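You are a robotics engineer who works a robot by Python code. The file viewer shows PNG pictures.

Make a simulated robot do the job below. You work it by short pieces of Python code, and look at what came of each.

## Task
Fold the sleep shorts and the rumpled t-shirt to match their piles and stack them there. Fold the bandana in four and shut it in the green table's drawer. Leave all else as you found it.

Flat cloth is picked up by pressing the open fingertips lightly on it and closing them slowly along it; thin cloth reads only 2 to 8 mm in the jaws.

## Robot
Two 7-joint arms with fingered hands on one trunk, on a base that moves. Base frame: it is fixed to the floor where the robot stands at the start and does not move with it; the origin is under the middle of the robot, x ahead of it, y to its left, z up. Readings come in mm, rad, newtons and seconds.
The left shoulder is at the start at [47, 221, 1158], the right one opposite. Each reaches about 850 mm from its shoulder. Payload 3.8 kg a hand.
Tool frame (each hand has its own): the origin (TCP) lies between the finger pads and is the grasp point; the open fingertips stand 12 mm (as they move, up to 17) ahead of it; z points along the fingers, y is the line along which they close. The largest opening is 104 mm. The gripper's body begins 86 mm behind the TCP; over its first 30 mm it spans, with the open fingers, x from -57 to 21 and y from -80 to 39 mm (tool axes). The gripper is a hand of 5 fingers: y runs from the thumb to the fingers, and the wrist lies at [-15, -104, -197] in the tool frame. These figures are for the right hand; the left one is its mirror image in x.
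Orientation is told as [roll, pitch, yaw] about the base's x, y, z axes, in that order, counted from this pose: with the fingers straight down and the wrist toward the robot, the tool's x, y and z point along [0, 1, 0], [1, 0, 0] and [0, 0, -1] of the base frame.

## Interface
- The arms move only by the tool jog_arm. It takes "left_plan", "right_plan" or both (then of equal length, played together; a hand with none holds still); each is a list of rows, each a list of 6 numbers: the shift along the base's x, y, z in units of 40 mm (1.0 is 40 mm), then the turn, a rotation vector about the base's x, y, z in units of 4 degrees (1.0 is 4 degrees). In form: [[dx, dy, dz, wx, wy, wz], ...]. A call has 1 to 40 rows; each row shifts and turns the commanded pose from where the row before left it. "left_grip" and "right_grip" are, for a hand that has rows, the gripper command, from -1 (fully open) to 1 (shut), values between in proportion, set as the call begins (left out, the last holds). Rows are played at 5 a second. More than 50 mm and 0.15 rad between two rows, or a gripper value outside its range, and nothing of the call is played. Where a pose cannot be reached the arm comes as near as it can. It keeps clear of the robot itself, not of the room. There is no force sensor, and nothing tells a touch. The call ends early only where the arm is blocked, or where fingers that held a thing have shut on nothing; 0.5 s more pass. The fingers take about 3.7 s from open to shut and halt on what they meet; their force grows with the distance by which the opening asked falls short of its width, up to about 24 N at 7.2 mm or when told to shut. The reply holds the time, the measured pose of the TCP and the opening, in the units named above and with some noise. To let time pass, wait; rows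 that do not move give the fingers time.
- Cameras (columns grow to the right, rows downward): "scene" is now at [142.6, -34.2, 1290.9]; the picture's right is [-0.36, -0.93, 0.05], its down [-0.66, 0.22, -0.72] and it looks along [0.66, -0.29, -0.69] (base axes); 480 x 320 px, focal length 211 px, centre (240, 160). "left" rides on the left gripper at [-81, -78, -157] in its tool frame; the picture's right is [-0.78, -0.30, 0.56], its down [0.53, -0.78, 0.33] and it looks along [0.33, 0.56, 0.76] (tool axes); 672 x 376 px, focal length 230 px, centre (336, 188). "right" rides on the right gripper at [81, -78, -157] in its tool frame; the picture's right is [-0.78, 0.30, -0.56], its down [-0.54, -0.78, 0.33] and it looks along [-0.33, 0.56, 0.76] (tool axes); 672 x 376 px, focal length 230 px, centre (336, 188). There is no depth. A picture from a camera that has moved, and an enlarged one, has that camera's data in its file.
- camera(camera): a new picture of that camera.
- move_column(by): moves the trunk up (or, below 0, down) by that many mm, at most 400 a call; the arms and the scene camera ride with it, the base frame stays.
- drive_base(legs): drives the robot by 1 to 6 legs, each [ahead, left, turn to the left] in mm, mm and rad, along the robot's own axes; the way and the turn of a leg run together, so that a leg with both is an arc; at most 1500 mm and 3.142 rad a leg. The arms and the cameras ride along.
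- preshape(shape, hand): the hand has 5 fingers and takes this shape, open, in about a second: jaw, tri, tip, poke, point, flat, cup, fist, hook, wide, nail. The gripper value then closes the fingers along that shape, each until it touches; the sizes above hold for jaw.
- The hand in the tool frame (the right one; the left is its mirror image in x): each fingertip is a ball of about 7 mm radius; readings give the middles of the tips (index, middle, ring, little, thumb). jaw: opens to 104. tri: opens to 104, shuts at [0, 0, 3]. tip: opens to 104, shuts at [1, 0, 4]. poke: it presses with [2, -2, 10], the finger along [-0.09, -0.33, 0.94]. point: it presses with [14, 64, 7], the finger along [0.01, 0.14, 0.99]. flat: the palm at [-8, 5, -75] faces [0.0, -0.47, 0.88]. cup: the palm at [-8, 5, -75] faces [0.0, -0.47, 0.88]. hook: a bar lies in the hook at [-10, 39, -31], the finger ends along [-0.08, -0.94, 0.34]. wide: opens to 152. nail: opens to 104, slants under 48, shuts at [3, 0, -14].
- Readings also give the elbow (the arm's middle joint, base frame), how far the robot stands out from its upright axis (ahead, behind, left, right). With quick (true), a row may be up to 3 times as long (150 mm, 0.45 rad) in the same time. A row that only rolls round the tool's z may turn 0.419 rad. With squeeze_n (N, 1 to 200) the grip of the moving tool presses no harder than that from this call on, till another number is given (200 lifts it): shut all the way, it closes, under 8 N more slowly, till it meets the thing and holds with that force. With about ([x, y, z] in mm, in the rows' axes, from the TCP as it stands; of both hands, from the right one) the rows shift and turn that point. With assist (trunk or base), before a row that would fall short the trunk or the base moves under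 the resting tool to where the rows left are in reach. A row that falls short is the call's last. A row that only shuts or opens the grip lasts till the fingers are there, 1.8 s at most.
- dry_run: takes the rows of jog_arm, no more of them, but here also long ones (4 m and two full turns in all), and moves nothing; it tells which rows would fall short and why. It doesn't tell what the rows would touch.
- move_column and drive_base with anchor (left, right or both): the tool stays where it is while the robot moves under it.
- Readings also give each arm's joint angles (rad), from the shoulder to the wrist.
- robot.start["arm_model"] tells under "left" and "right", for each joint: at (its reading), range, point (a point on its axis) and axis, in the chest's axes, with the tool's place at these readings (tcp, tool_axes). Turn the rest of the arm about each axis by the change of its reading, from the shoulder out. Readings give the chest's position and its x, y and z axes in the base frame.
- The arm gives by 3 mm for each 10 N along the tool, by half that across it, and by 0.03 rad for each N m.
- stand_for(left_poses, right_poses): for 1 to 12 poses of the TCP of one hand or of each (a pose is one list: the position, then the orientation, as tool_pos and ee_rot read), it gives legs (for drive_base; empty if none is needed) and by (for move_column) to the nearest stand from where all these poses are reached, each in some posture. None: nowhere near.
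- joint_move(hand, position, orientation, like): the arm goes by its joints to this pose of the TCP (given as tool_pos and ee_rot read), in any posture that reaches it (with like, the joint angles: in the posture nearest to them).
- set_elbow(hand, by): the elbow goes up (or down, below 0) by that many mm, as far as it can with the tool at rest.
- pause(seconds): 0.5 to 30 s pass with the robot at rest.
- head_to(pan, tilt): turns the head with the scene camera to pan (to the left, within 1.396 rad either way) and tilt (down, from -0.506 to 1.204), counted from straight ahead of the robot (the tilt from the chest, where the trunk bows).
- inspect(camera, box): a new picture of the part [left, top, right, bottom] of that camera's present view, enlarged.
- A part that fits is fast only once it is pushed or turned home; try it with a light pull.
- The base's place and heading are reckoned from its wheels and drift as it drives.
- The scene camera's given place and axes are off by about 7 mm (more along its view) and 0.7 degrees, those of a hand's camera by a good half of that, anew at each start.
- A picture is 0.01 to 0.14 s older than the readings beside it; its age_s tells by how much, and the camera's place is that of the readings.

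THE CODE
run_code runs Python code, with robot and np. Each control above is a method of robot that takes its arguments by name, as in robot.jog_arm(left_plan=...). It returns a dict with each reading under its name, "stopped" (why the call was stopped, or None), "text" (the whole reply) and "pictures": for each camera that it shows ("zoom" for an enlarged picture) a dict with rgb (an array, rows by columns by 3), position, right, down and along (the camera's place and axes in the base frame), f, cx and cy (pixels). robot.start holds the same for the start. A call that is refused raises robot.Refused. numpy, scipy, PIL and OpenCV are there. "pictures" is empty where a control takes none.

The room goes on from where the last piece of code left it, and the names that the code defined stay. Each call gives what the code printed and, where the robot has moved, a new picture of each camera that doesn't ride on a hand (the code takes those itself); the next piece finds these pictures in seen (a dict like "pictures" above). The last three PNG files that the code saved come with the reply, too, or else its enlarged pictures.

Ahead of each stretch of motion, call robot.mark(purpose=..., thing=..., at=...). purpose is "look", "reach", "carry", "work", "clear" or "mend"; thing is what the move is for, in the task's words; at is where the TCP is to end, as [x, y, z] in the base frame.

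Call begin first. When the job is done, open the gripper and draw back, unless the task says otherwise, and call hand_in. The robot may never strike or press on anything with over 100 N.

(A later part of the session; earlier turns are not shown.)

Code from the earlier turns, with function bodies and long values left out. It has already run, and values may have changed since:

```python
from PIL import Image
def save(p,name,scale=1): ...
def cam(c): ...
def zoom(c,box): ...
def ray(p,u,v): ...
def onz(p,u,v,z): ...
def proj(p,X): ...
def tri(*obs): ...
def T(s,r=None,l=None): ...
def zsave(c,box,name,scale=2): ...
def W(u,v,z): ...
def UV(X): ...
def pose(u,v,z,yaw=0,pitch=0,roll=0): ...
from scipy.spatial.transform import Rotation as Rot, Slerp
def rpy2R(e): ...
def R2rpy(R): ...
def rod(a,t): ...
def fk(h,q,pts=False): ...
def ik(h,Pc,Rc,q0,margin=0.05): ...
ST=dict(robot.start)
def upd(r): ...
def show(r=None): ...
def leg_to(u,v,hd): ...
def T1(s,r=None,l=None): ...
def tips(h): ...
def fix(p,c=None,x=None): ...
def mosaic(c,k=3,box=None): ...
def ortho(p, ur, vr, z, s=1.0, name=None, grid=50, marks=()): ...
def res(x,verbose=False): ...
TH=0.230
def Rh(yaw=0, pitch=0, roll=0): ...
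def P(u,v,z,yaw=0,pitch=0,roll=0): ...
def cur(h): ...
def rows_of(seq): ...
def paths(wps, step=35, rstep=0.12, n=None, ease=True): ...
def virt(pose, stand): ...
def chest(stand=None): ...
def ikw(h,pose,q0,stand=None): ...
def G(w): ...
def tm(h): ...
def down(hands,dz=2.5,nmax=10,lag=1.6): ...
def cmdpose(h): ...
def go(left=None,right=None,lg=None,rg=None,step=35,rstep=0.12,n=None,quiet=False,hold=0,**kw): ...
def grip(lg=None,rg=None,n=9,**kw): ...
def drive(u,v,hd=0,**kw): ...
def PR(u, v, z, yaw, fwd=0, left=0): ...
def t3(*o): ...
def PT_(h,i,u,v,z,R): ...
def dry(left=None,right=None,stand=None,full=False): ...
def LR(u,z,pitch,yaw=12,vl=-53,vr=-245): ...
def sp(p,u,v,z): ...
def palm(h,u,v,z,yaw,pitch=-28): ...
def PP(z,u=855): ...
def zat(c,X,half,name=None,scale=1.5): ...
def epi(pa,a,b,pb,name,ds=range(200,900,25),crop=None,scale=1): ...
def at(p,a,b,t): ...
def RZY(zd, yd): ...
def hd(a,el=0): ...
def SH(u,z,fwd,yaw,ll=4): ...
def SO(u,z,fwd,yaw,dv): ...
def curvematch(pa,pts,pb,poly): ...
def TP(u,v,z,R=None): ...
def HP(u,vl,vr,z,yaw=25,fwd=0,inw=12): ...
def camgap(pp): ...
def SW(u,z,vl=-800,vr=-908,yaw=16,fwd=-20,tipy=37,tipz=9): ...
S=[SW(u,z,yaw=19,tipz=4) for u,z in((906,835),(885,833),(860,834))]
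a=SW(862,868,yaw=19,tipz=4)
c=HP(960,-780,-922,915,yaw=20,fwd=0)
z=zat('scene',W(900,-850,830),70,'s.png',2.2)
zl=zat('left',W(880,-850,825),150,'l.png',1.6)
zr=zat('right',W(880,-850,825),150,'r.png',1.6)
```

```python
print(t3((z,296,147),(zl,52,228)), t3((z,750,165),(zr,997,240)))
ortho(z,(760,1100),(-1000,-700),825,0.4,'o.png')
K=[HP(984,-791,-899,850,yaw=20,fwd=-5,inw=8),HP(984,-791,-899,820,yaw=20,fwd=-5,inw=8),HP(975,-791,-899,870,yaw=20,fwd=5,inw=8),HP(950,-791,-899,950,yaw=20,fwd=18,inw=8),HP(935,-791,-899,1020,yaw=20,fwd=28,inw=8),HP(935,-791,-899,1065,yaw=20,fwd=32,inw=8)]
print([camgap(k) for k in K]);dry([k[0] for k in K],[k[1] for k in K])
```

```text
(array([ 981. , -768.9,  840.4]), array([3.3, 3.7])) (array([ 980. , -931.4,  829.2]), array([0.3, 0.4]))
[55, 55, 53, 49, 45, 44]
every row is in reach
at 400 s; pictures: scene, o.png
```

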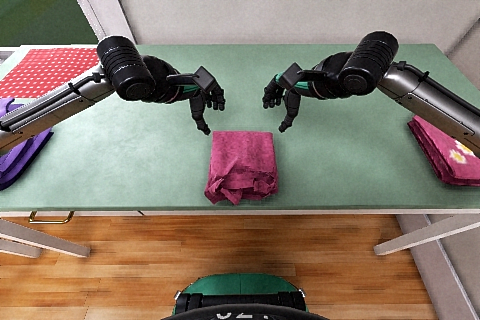

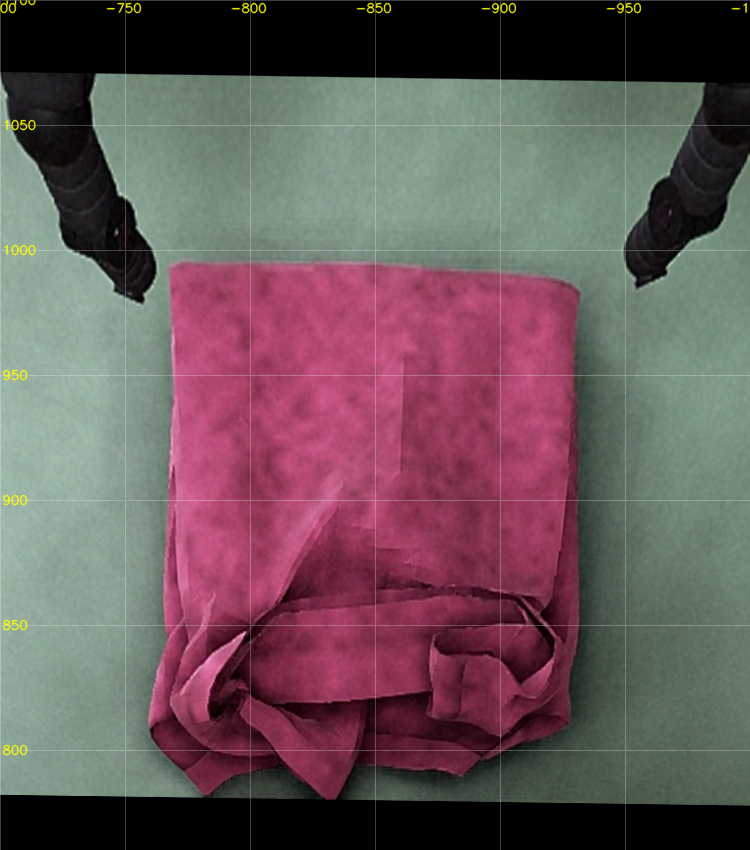

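```python
K=[HP(979,-795,-905,868,yaw=20,fwd=-5,inw=8),HP(978,-795,-905,821,yaw=20,fwd=-5,inw=8)]
robot.mark(purpose='reach',thing='t-shirt',at=list(K[1][1][0]))
go([k[0] for k in K],[k[1] for k in K],lg=G(46),rg=G(46),step=14)
print(tm('left'));print(tm('right'))
z=zat('scene',W(940,-850,830),70,'s.png',2.2)
zl=zat('left',W(970,-860,825),150,'l.png',1.6)
zr=zat('right',W(970,-840,825),150,'r.png',1.6)
```

```text
left off by [-1.6  0.5  1.6]
left uvz [ 976.4 -794.5  822.6] rot [-0.16, 0.03, -0.13] w 46.5 q [0.99, 0.7, -1.13, 1.86, 0.75, -1.09, 0.78]
right uvz [ 976.8 -905.3  822.3] rot [0.17, 0.03, 0.58] w 45.3 q [0.87, 0.71, -0.98, 1.87, 0.76, -1.12, 0.68]
t 402.2 base [645.3, -710.2, 0.233] uv [ 466.4 -838.6    0. ] chest [654.3, -707.7, 1158.3] bow 0.134 out [580.0, 340.0, 460.0, 470.0]
[array([1001. , -810.9,  818.7]), array([1008.8, -796.1,  815.8]), array([1013.6, -780. ,  817.2]), array([1022.6, -765.1,  827.1]), array([ 947.3, -784.9,  820.3])]
[array([1002.3, -888.8,  818.3]), array([1008.9, -904.2,  815.8]), array([1014.3, -919.6,  816.5]), array([1021.5, -934.7,  826.4]), array([ 946.9, -915.6,  819.8])]
at 402 s; pictures: scene, s.png, l.png, r.png
```

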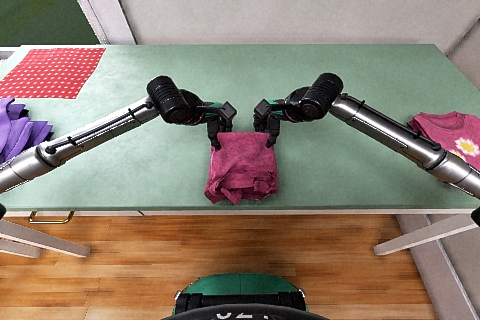

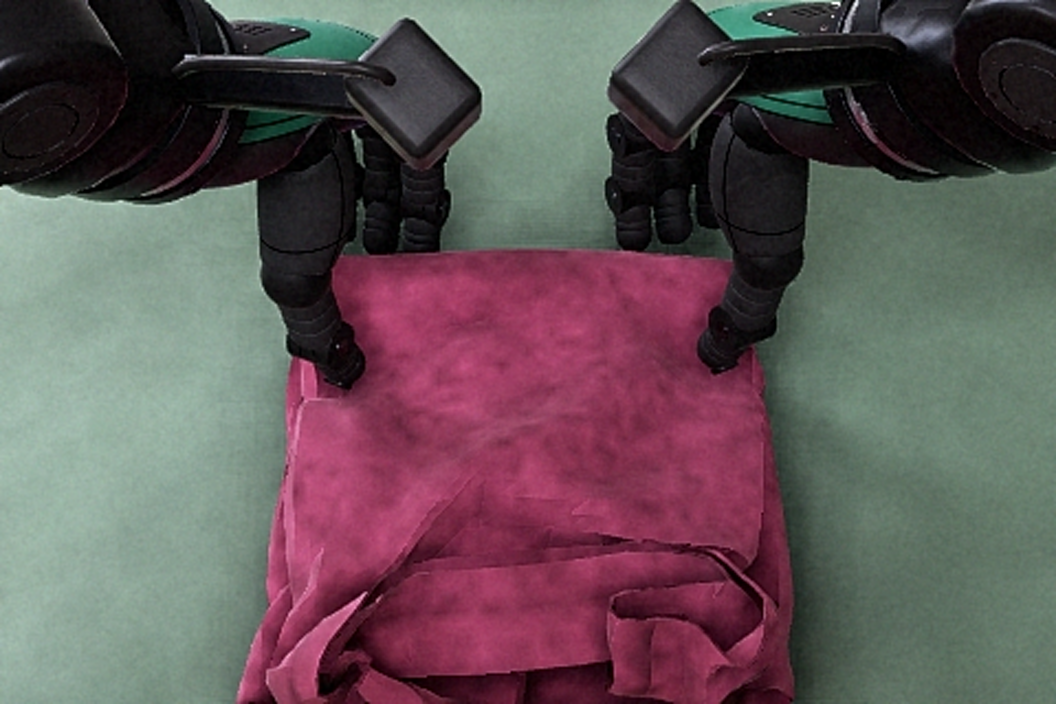

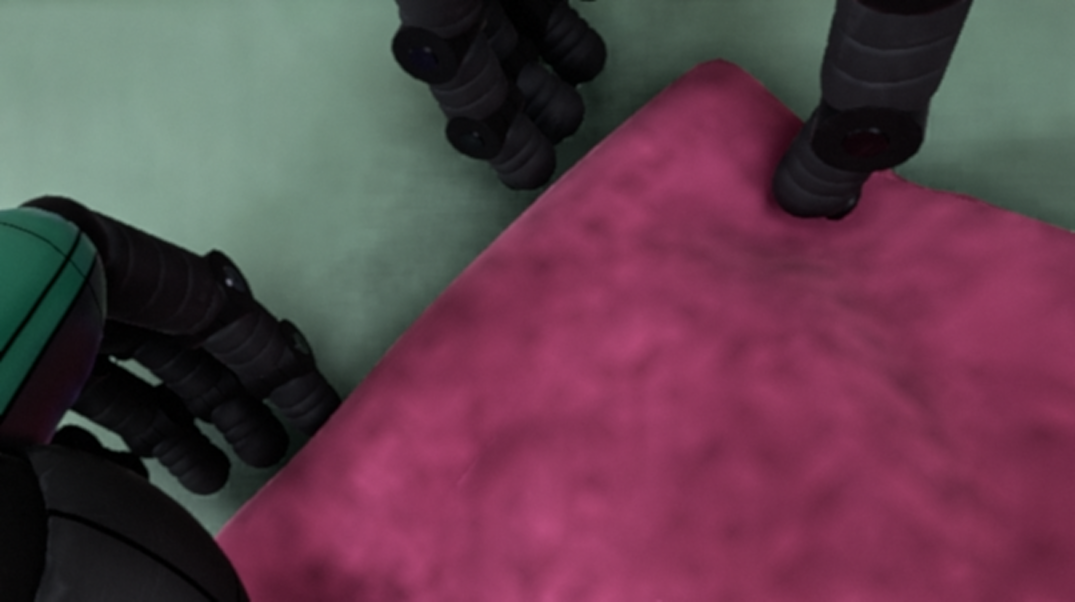

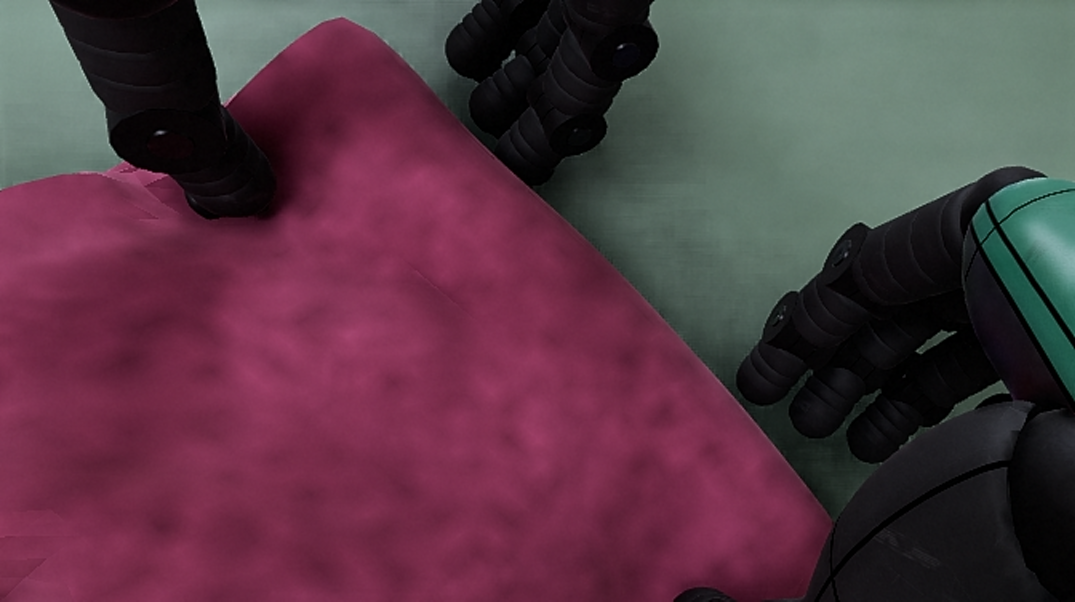

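```python
k=HP(968,-793,-907,819,yaw=20,fwd=-3,inw=8)
robot.mark(purpose='reach',thing='t-shirt',at=list(k[1][0]))
go([k[0]],[k[1]],lg=1,rg=1,n=7,hold=3)
for h in('left','right'): print(ST[h+'_fingertips'])
K=[HP(962,-793,-907,865,yaw=20,fwd=6,inw=8),HP(945,-793,-907,925,yaw=20,fwd=16,inw=8)]
if min(ST[h+'_fingertips'][0][1]-ST[h+'_fingertips'][4][1] for h in('left','right'))>8:
    robot.mark(purpose='carry',thing='t-shirt',at=list(K[1][1][0]))
    go([k[0] for k in K],[k[1] for k in K],step=14)
z=zat('scene',W(900,-850,870),80,'s.png',2.2)
save(cam('left'),'l.png',1.5);save(cam('right'),'r.png',1.5)
```

```text
left off by [-0.3 -0.5  3.6]
right off by [-1.3  0.1  2.6]
left uvz [ 967.7 -793.5  822.6] rot [-0.15, 0.0, -0.12] w 0.0 q [0.96, 0.72, -1.13, 1.91, 0.7, -1.08, 0.82]
right uvz [ 966.7 -906.9  821.6] rot [0.16, 0.0, 0.58] w 0.0 q [0.84, 0.74, -0.98, 1.93, 0.7, -1.1, 0.71]
t 404.6 base [645.3, -710.2, 0.233] uv [ 466.4 -838.6    0. ] chest [654.1, -708.1, 1158.6] bow 0.134 out [550.0, 340.0, 470.0, 480.0]
[[-5.8, 5.6, 4.2], [12.1, 3.9, 5.1], [27.3, 0.1, 0.2], [42.0, 1.5, -12.7], [0.4, -17.5, 4.0]]
[[9.8, 4.9, 5.5], [-10.6, 5.6, 4.5], [-27.4, 0.0, 1.3], [-42.6, 2.2, -12.7], [1.0, -13.1, 4.0]]
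left uvz [ 944.2 -792.3  925.3] rot [-0.04, -0.31, -0.12] w 0.0 q [0.96, 0.84, -1.08, 2.29, 0.39, -1.19, 1.0]
right uvz [ 944.1 -907.1  926.2] rot [0.04, -0.31, 0.57] w 0.0 q [0.82, 0.87, -0.92, 2.32, 0.42, -1.18, 0.9]
t 407.4 base [645.3, -710.2, 0.233] uv [ 466.4 -838.6    0. ] chest [654.5, -707.7, 1158.3] bow 0.135 out [520.0, 340.0, 490.0, 500.0]
at 408 s; pictures: scene, s.png, l.png, r.png
```

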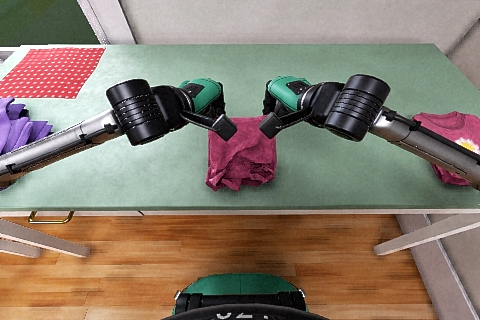

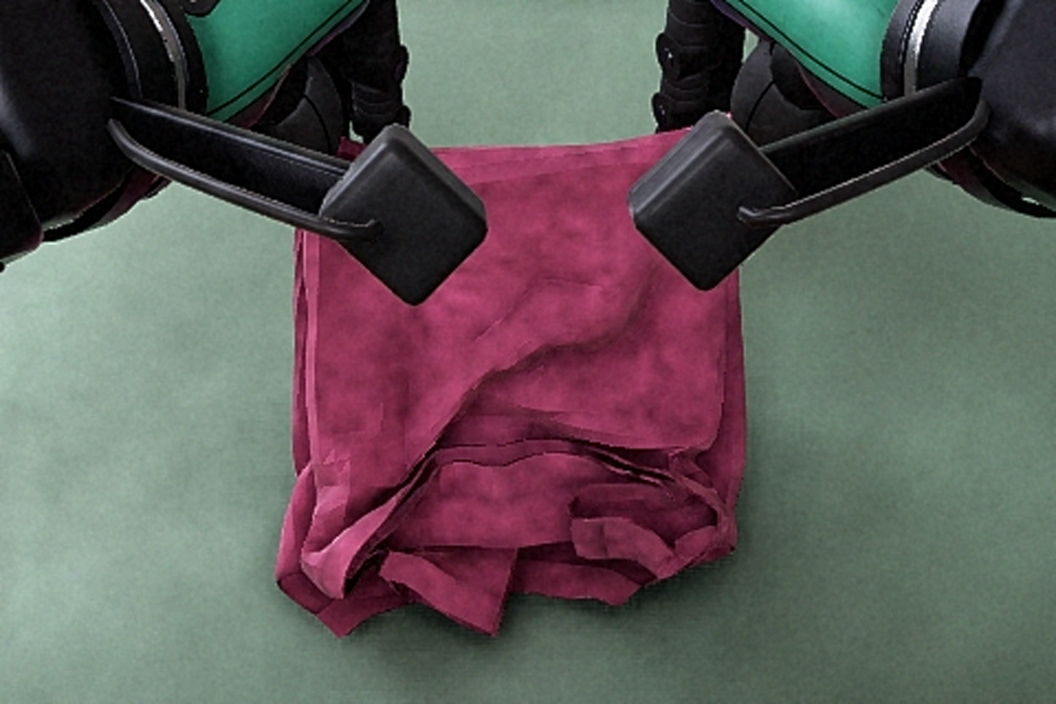

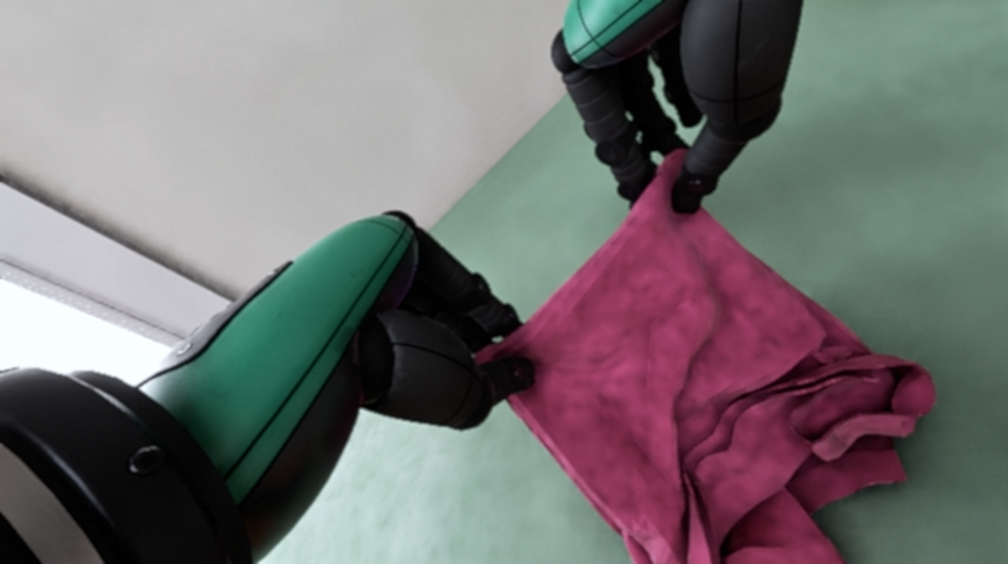

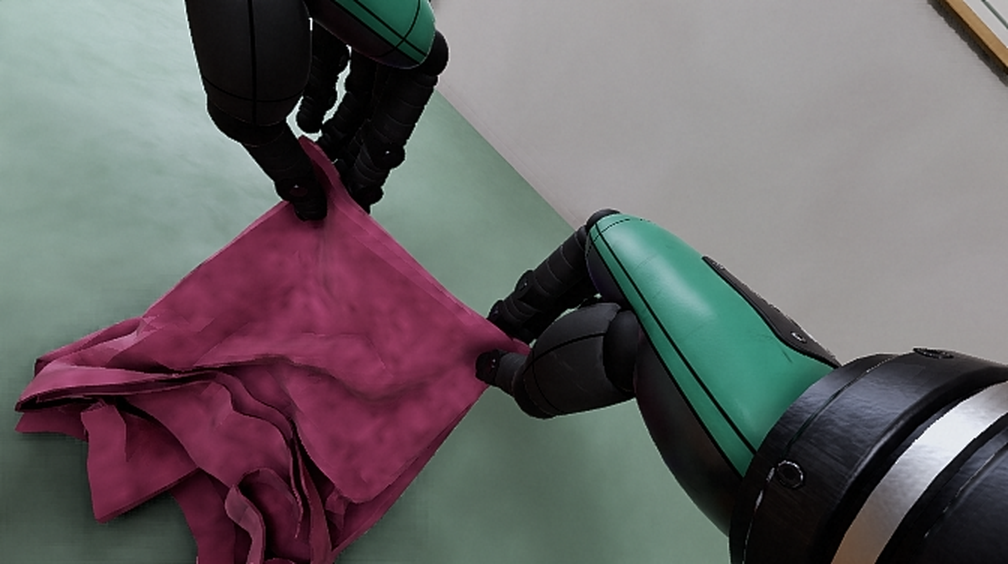

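```python
K=[HP(935,-793,-907,990,yaw=20,fwd=24,inw=8),HP(935,-793,-907,1075,yaw=20,fwd=30,inw=8)]
robot.mark(purpose='carry',thing='t-shirt',at=list(K[1][1][0]))
go([k[0] for k in K],[k[1] for k in K],step=20,hold=2)
z=zat('scene',W(930,-850,950),90,'s.png',2.2)
pl=mosaic('left',2);save(pl,'l.png',.9);pr=mosaic('right',2);save(pr,'r.png',.9)
```

```text
left uvz [ 934.5 -793.2 1075.6] rot [0.06, -0.54, -0.14] w 0.0 q [1.19, 0.82, -0.95, 2.46, 0.46, -1.42, 1.0]
right uvz [ 933.8 -907.2 1075.7] rot [-0.05, -0.54, 0.6] w 0.0 q [1.02, 0.84, -0.77, 2.49, 0.48, -1.39, 0.89]
t 410.1 base [645.3, -710.2, 0.233] uv [ 466.4 -838.6    0. ] chest [654.4, -707.7, 1158.4] bow 0.135 out [500.0, 340.0, 480.0, 490.0]
at 411 s; pictures: scene, s.png, l.png, r.png
```

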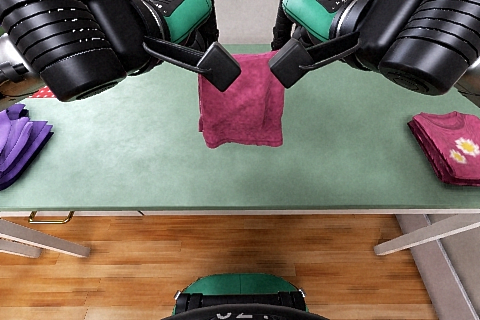

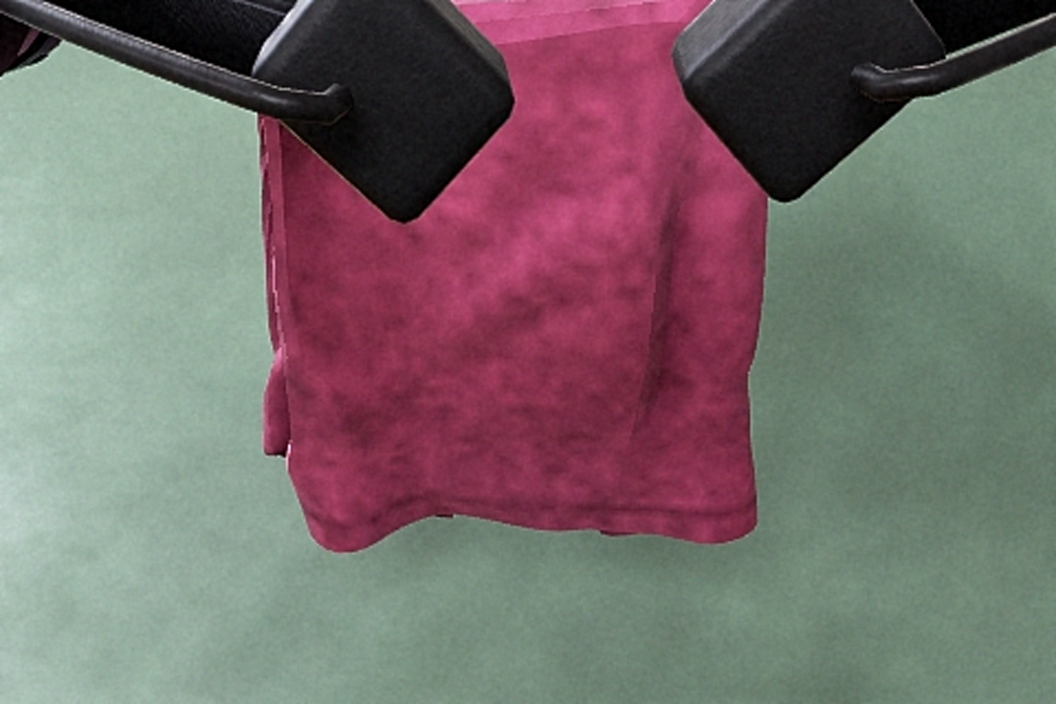

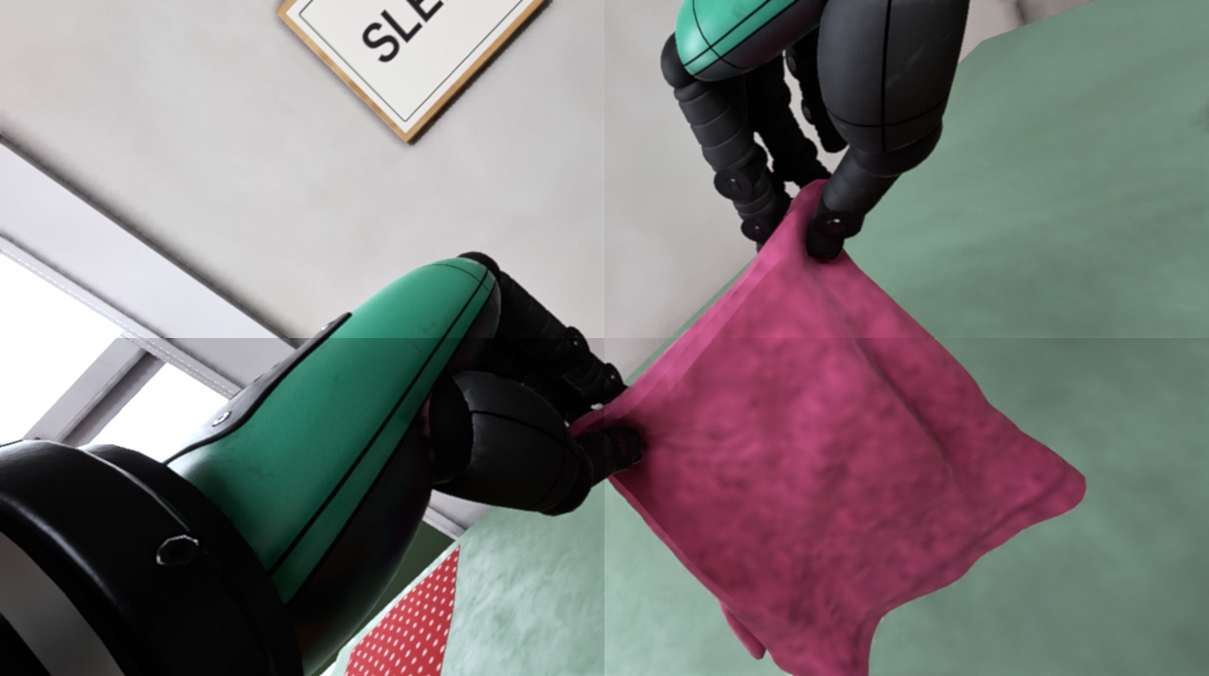

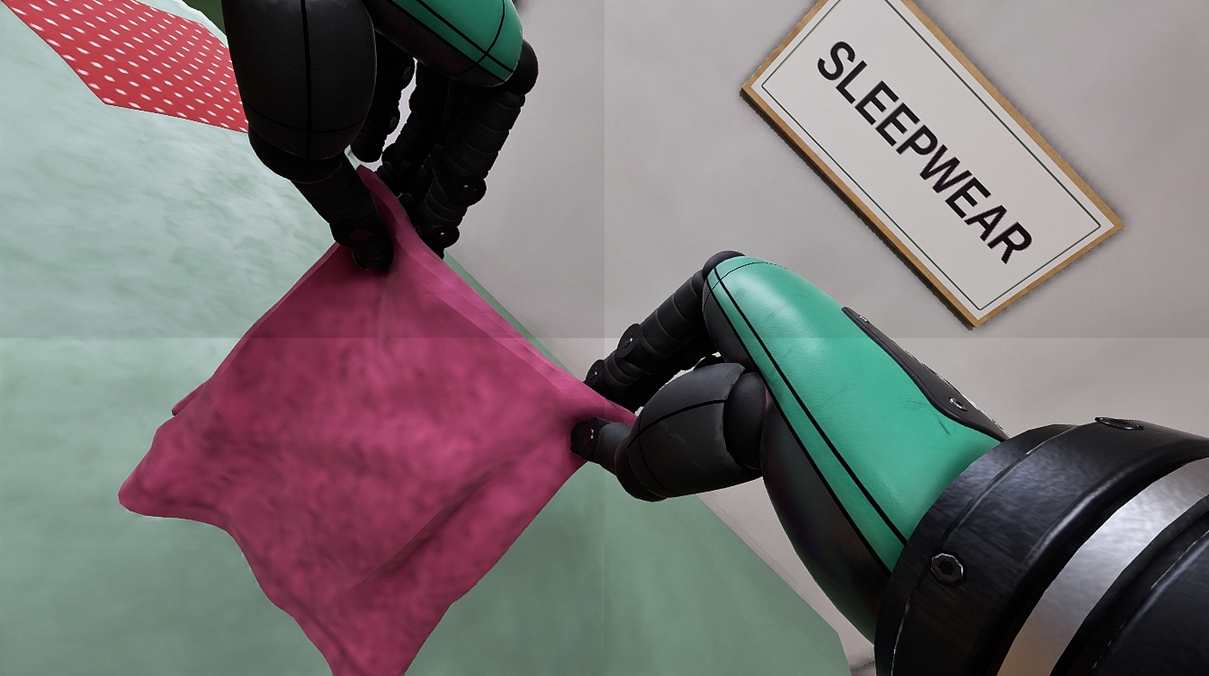

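```python
print(t3((z,752,535),(pl,1085/.9,490/.9)), t3((z,335,549),(pr,122/.9,500/.9)), t3((z,266,453),(pl,760/.9,657/.9),(pr,173/.9,413/.9)))
zp=zat('scene',W(940,-1418,830),60,'s.png',2.2)
ortho(zp,(780,1120),(-1600,-1250),838,0.45,'o.png')
print(tm('left'),tm('right'))
```

```text
(array([ 880.7, -927.5,  902. ]), array([12.8, 11.1])) (array([ 869.5, -781.1,  915.3]), array([0.4, 0.4])) (array([ 899.8, -757.1,  930.7]), array([3. , 1.1, 2.2]))
[array([ 940.3, -801.5, 1074.4]), array([ 943.8, -782.3, 1073.5]), array([ 944.5, -767. , 1077.1]), array([ 943.2, -752.4, 1089.3]), array([ 925. , -790.8, 1066.4])] [array([ 940.1, -899.1, 1074.3]), array([ 947. , -915.7, 1074.3]), array([ 944.3, -933.1, 1077. ]), array([ 943.4, -948.3, 1089.6]), array([ 926.2, -910.5, 1067.7])]
at 411 s; pictures: s.png, o.png
```

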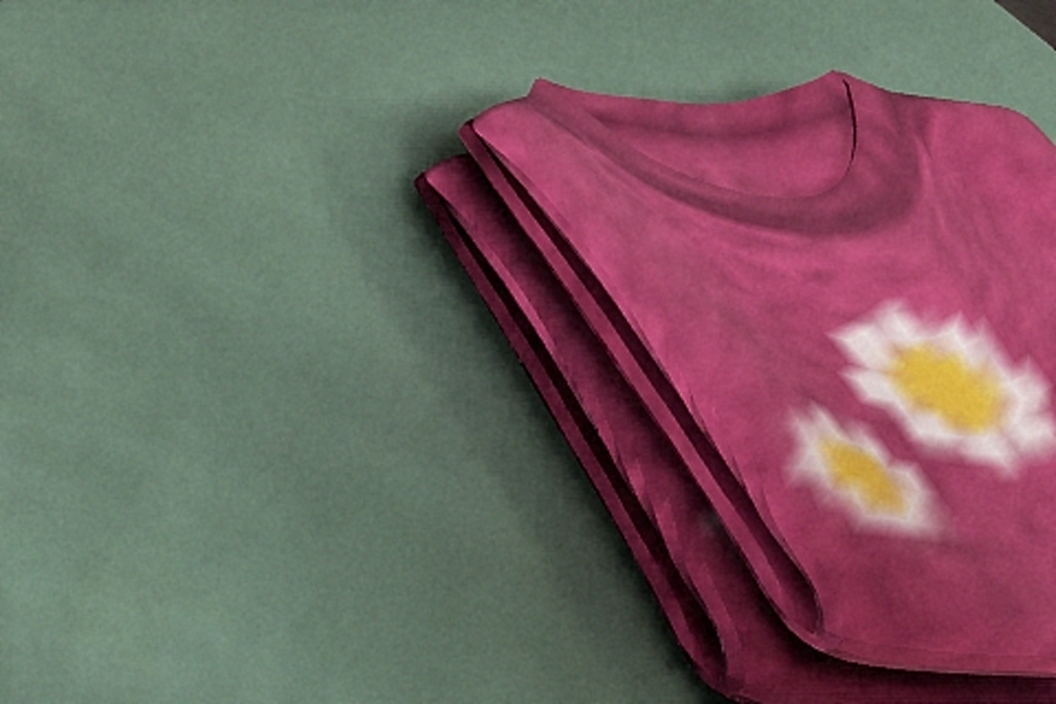

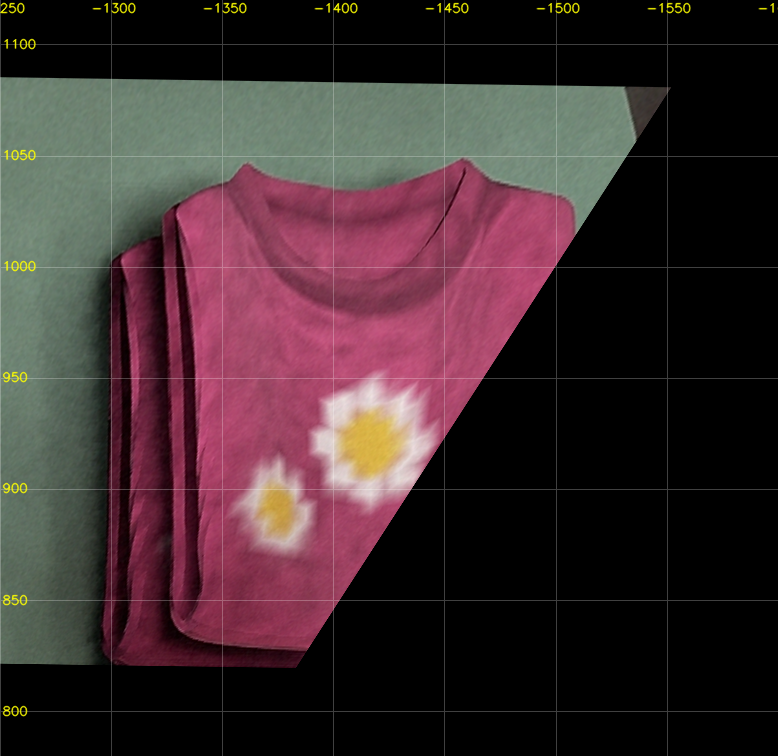

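```python
z=zat('scene',W(930,-850,950),90,'s.png',2.2)
pl=fix(cam('left'),'left');save(pl,'l.png',1.5);pr=fix(cam('right'),'right');save(pr,'r.png',1.5)
vc=-1416
def LAY(vc,pts,half=57): return [HP(u,vc+half,vc-half,z_,yaw=20,fwd=f,inw=8) for u,z_,f in pts]
K=LAY(vc,[(1075,1075,30),(1070,1015,30),(1010,975,36),(930,925,44),(870,885,50),(850,865,52)])
print([camgap(k) for k in K])
for ub in (420,390): dry([k[0] for k in K],[k[1] for k in K],stand=(ub,vc,0))
```

```text
[51, 51, 48, 45, 43, 42]
every row is in reach
every row is in reach
at 411 s; pictures: scene, s.png, l.png, r.png
```

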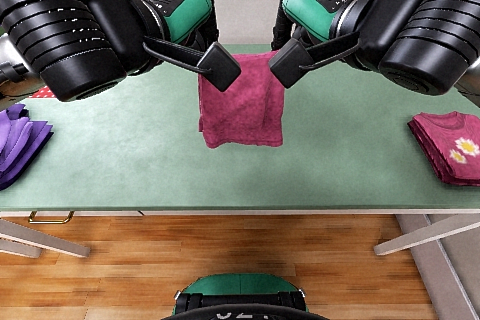

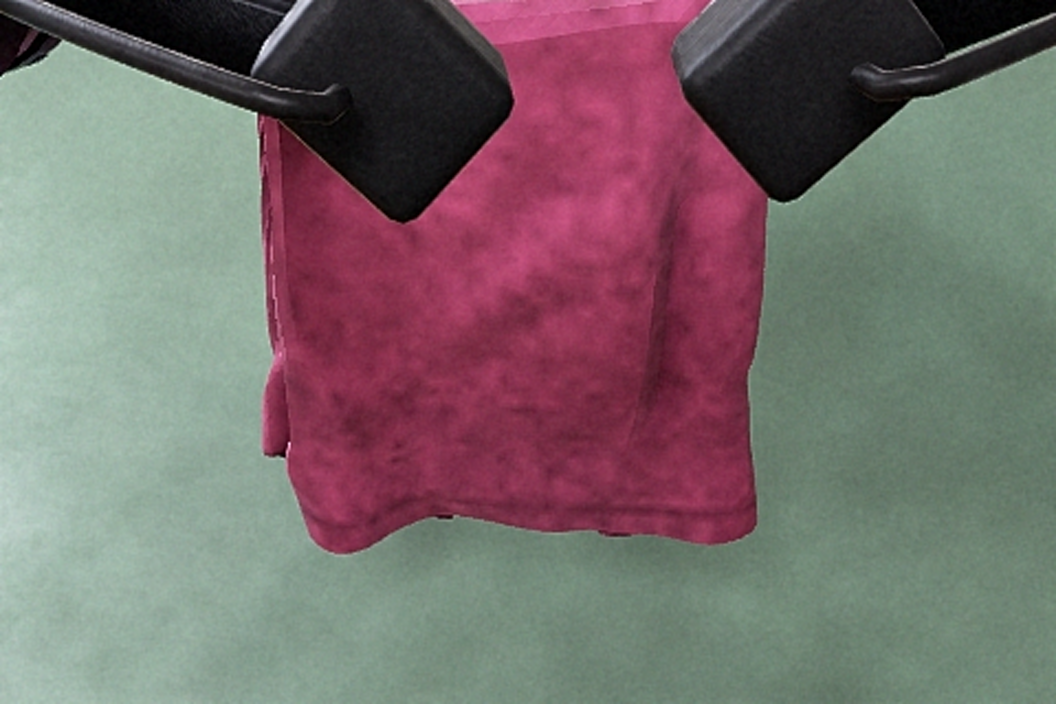

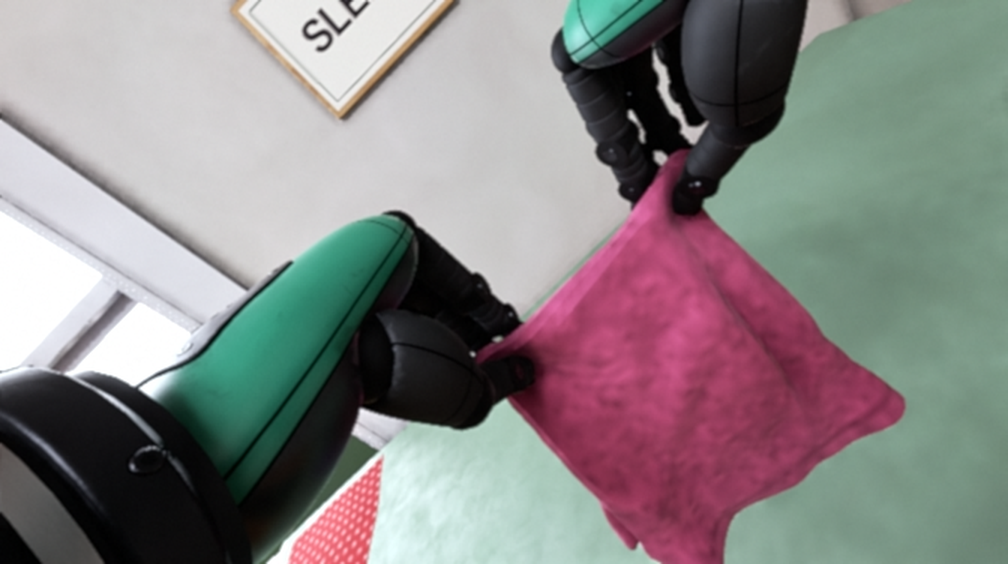

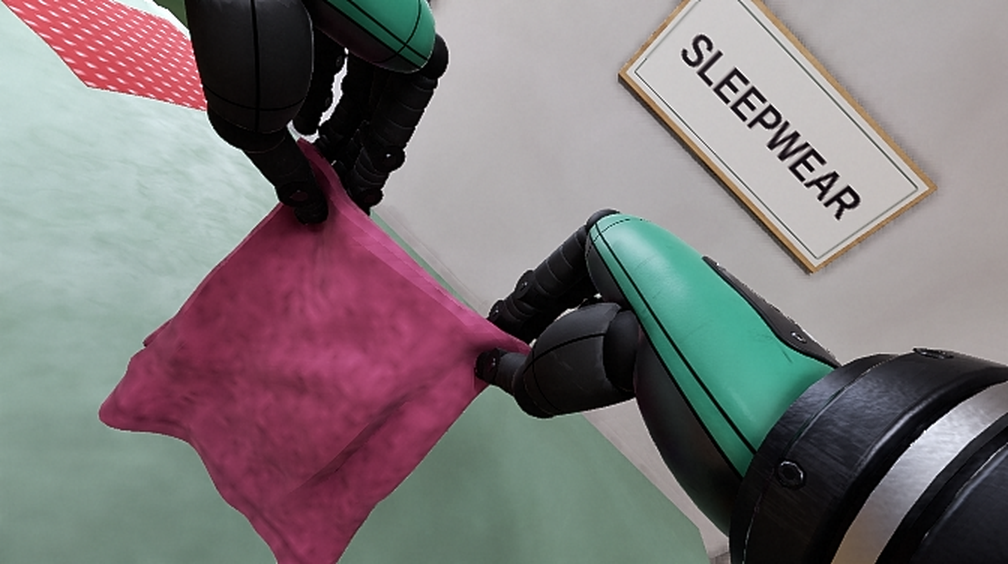

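```python
ps=mosaic('scene',3,[320,106,480,320]);Image.fromarray(ps['rgb'][300:960,900:1440]).resize((1080,1320)).save('s.png')
ortho(ps,(300,1500),(-2200,-1200),0,1.5,'o.png',grid=100)
print([k for k in ST.keys()])
print(UV(ST['right_elbow']) if 'right_elbow' in ST else '')
```

```text
['stopped', 'text', 'time', 'left_tool_pos', 'left_ee_rot', 'left_grip_width', 'left_shape', 'left_fingertips', 'left_joint angles', 'left_elbow', 'right_tool_pos', 'right_ee_rot', 'right_grip_width', 'right_shape', 'right_fingertips', 'right_joint angles', 'right_elbow', 'trunk travel left (down, up)', 'robot x, y, heading', 'stands out', 'chest position', 'chest axes', 'head pan, tilt', 'pictures', 'arm_model', "left joints allow a turn about the tool's z of", "right joints allow a turn about the tool's z of", 'left hand out of reach, approached as far as the arm can', 'right hand out of reach, approached as far as the arm can']
[  691.1 -1263.6  1037.9]
at 411 s; pictures: s.png, o.png
```

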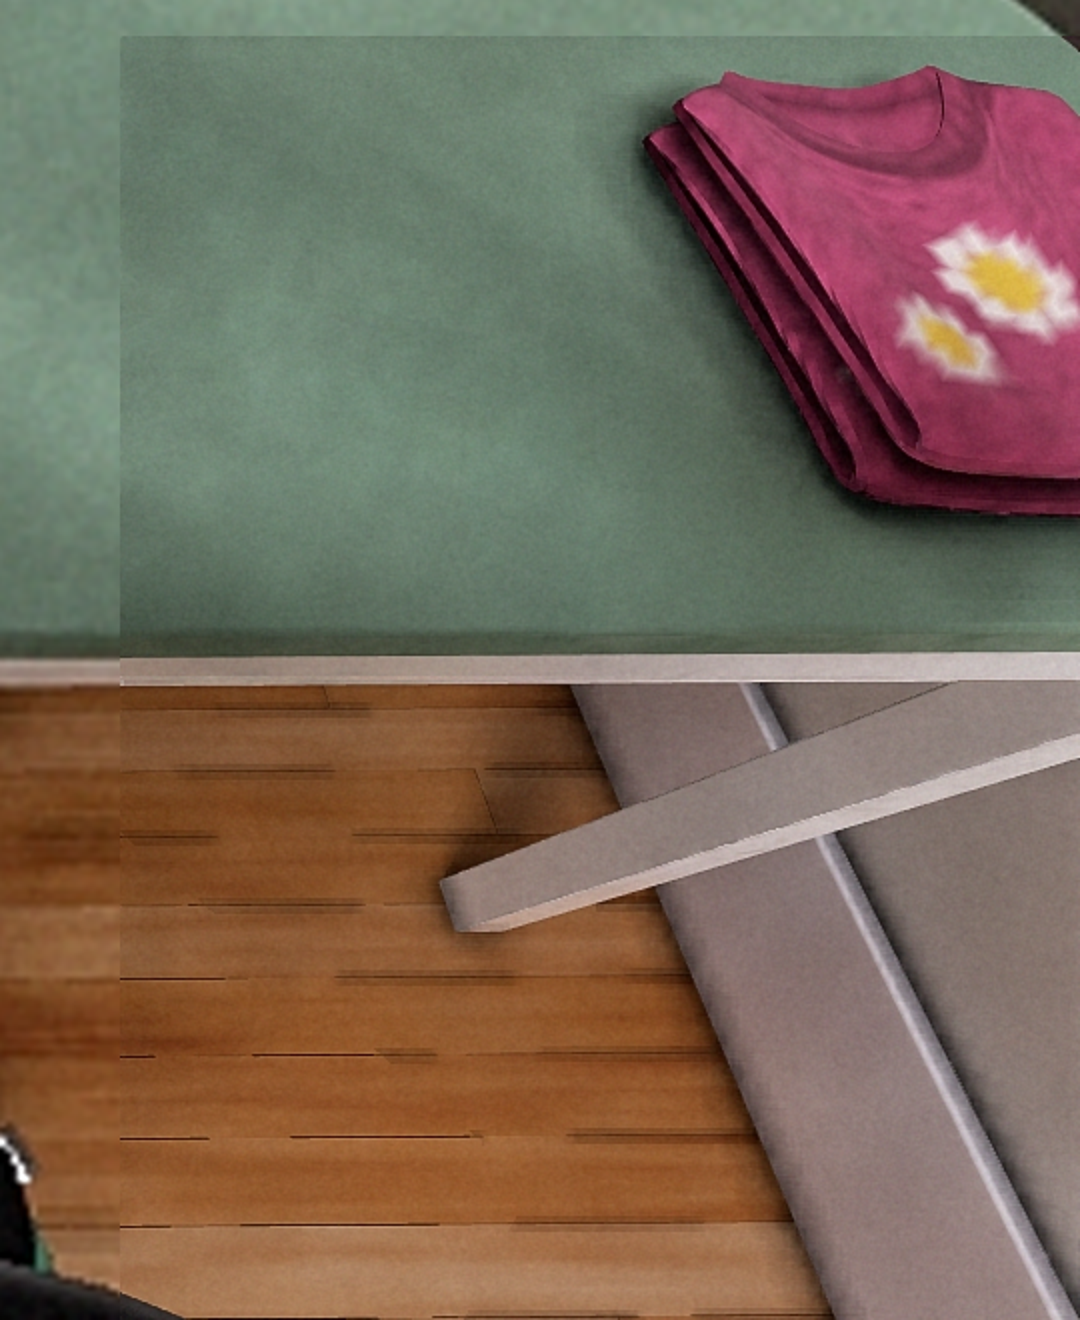

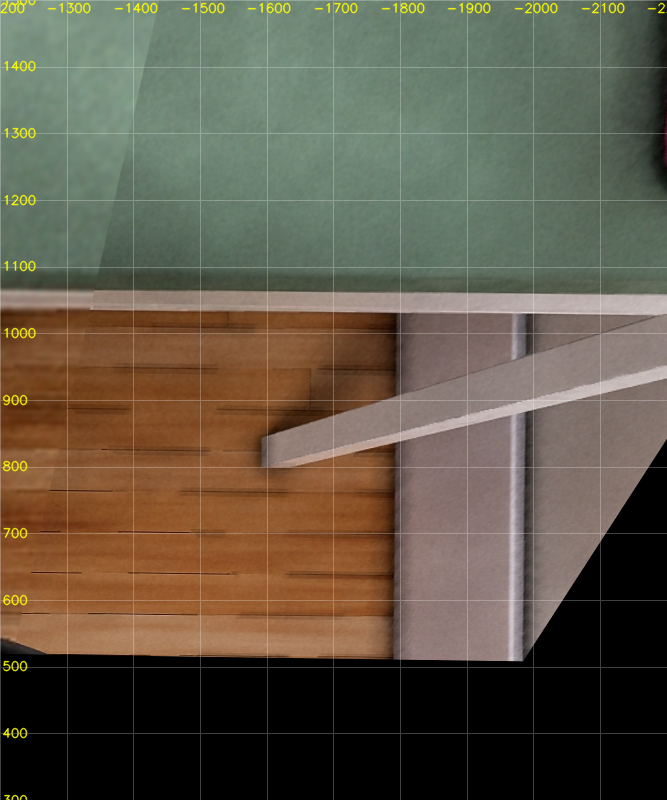

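```python
def unv(X,stand):
    x,y,h=ST['robot x, y, heading'];b=W(stand[0],stand[1],0);Rz=Rot.from_euler('z',h-TH-np.radians(stand[2])).as_matrix()
    return UV(Rz.T@(X-np.array([x,y,0]))+b)
K=LAY(vc,[(1000,1075,30),(1085,1075,34),(1085,1010,36),(1020,1005,40),(930,945,46),(870,890,50),(850,865,52)])
for stand in [(420,-1240,0),(420,-1190,0),(440,-1220,-10),(440,-1170,-10),(470,-1170,-20),(470,-1120,-20)]:
    print('stand',stand)
    for hi,h in enumerate(('left','right')):
        q=np.array(ST[h+'_joint angles']);o=[]
        for k in K:
            q,e,er,el=ikw(h,k[hi],q,stand);o.append((np.round(unv(el,stand)).astype(int).tolist(),round(float(e),1)))
        print(' ',h,o)
    dry([k[0] for k in K],[k[1] for k in K],stand=stand)
```

```text
stand (420, -1240, 0)
  left [([751, -988, 1074], 0.0), ([755, -1007, 1085], 0.0), ([744, -1001, 1051], 0.0), ([732, -979, 1026], 0.0), ([700, -963, 980], 0.0), ([674, -962, 951], 0.0), ([664, -965, 940], 0.0)]
  right [([569, -1728, 1088], 0.0), ([628, -1690, 1063], 0.0), ([609, -1690, 1037], 0.0), ([549, -1715, 1032], 0.0), ([432, -1682, 964], 0.0), ([346, -1632, 949], 0.0), ([321, -1610, 947], 0.0)]
every row is in reach
stand (420, -1190, 0)
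  left [([754, -984, 1082], 0.0), ([756, -1003, 1096], 0.0), ([747, -998, 1062], 0.0), ([739, -975, 1038], 0.0), ([715, -961, 992], 0.0), ([692, -964, 962], 0.0), ([682, -968, 950], 0.0)]
  right [([541, -1690, 1100], 0.0), ([611, -1651, 1062], 0.0), ([592, -1652, 1041], 0.0), ([527, -1673, 1034], 0.0), ([413, -1639, 977], 0.0), ([343, -1610, 978], 0.0), ([325, -1599, 980], 0.0)]
every row is in reach
stand (440, -1220, -10)
  left [([807, -982, 1068], 0.0), ([810, -988, 1076], 0.0), ([798, -980, 1045], 0.0), ([788, -967, 1026], 0.0), ([763, -964, 984], 0.0), ([740, -971, 954], 0.0), ([729, -976, 943], 0.0)]
  right [([565, -1696, 1053], 0.0), ([620, -1659, 1047], 0.0), ([600, -1658, 1018], 0.0), ([538, -1680, 1001], 0.0), ([424, -1660, 954], 0.0), ([344, -1625, 946], 0.0), ([321, -1610, 946], 0.0)]
every row is in reach
stand (440, -1170, -10)
  left [([810, -979, 1076], 0.0), ([812, -984, 1085], 0.0), ([803, -977, 1054], 0.0), ([796, -965, 1035], 0.0), ([774, -964, 994], 0.0), ([751, -975, 964], 0.0), ([741, -981, 952], 0.0)]
  right [([544, -1655, 1054], 0.0), ([608, -1617, 1045], 0.0), ([587, -1616, 1018], 0.0), ([520, -1640, 1007], 0.0), ([410, -1625, 974], 0.0), ([343, -1609, 981], 0.0), ([327, -1603, 985], 0.0)]
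every row is in reach
stand (470, -1170, -20)
  left [([873, -985, 1068], 0.0), ([875, -976, 1074], 0.0), ([865, -966, 1045], 0.0), ([859, -966, 1031], 0.0), ([837, -980, 991], 0.0), ([813, -999, 961], 0.0), ([801, -1007, 949], 0.0)]
  right [([548, -1640, 1036], 0.0), ([608, -1606, 1039], 0.0), ([587, -1603, 1009], 0.0), ([521, -1623, 989], 0.0), ([409, -1620, 969], 0.0), ([343, -1609, 979], 0.0), ([327, -1605, 983], 0.0)]
every row is in reach
stand (470, -1120, -20)
  left [([871, -982, 1076], 0.0), ([874, -973, 1083], 0.0), ([866, -964, 1053], 0.0), ([860, -965, 1039], 0.0), ([838, -980, 1001], 0.0), ([812, -999, 971], 0.0), ([799, -1007, 960], 0.0)]
  right [([540, -1590, 1029], 0.0), ([604, -1556, 1034], 0.0), ([584, -1551, 1003], 0.0), ([514, -1572, 984], 0.0), ([401, -1594, 1005], 0.0), ([362, -1610, 1055], 0.0), ([356, -1608, 1056], 0.0)]
every row is in reach
at 411 s; pictures: scene
```

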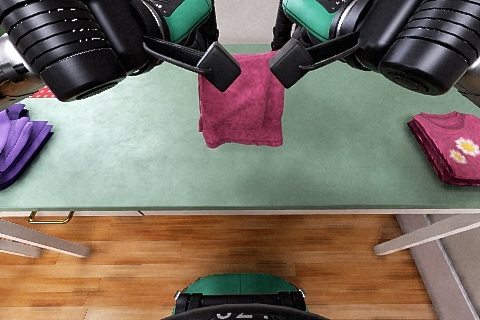

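```python
robot.mark(purpose='carry',thing='t-shirt',at=list(W(900,-1377,1075)))
drive(445,-1190,-15)
print(UV(ST['right_elbow']))
ps=mosaic('scene',3,[160,60,480,273]);save(ps,'s.png',.8)
ortho(ps,(740,1120),(-1700,-1200),838,0.55,'o.png')
save(cam('left'),'l.png',1.5)
```

```text
left uvz [  906.3 -1265.4  1075.9] rot [0.05, -0.54, -0.4] w 0.0 q [1.19, 0.82, -0.95, 2.46, 0.46, -1.42, 1.0]
right uvz [  875.8 -1375.4  1076. ] rot [-0.05, -0.54, 0.33] w 0.0 q [1.02, 0.84, -0.77, 2.49, 0.48, -1.39, 0.89]
t 413.6 base [702.3, -1056.0, -0.032] uv [  443.1 -1188.3     0. ] chest [711.5, -1054.9, 1158.1] bow 0.134 out [500.0, 370.0, 480.0, 490.0]
[  548.4 -1658.6  1037.9]
at 415 s; pictures: scene, s.png, o.png, l.png
```

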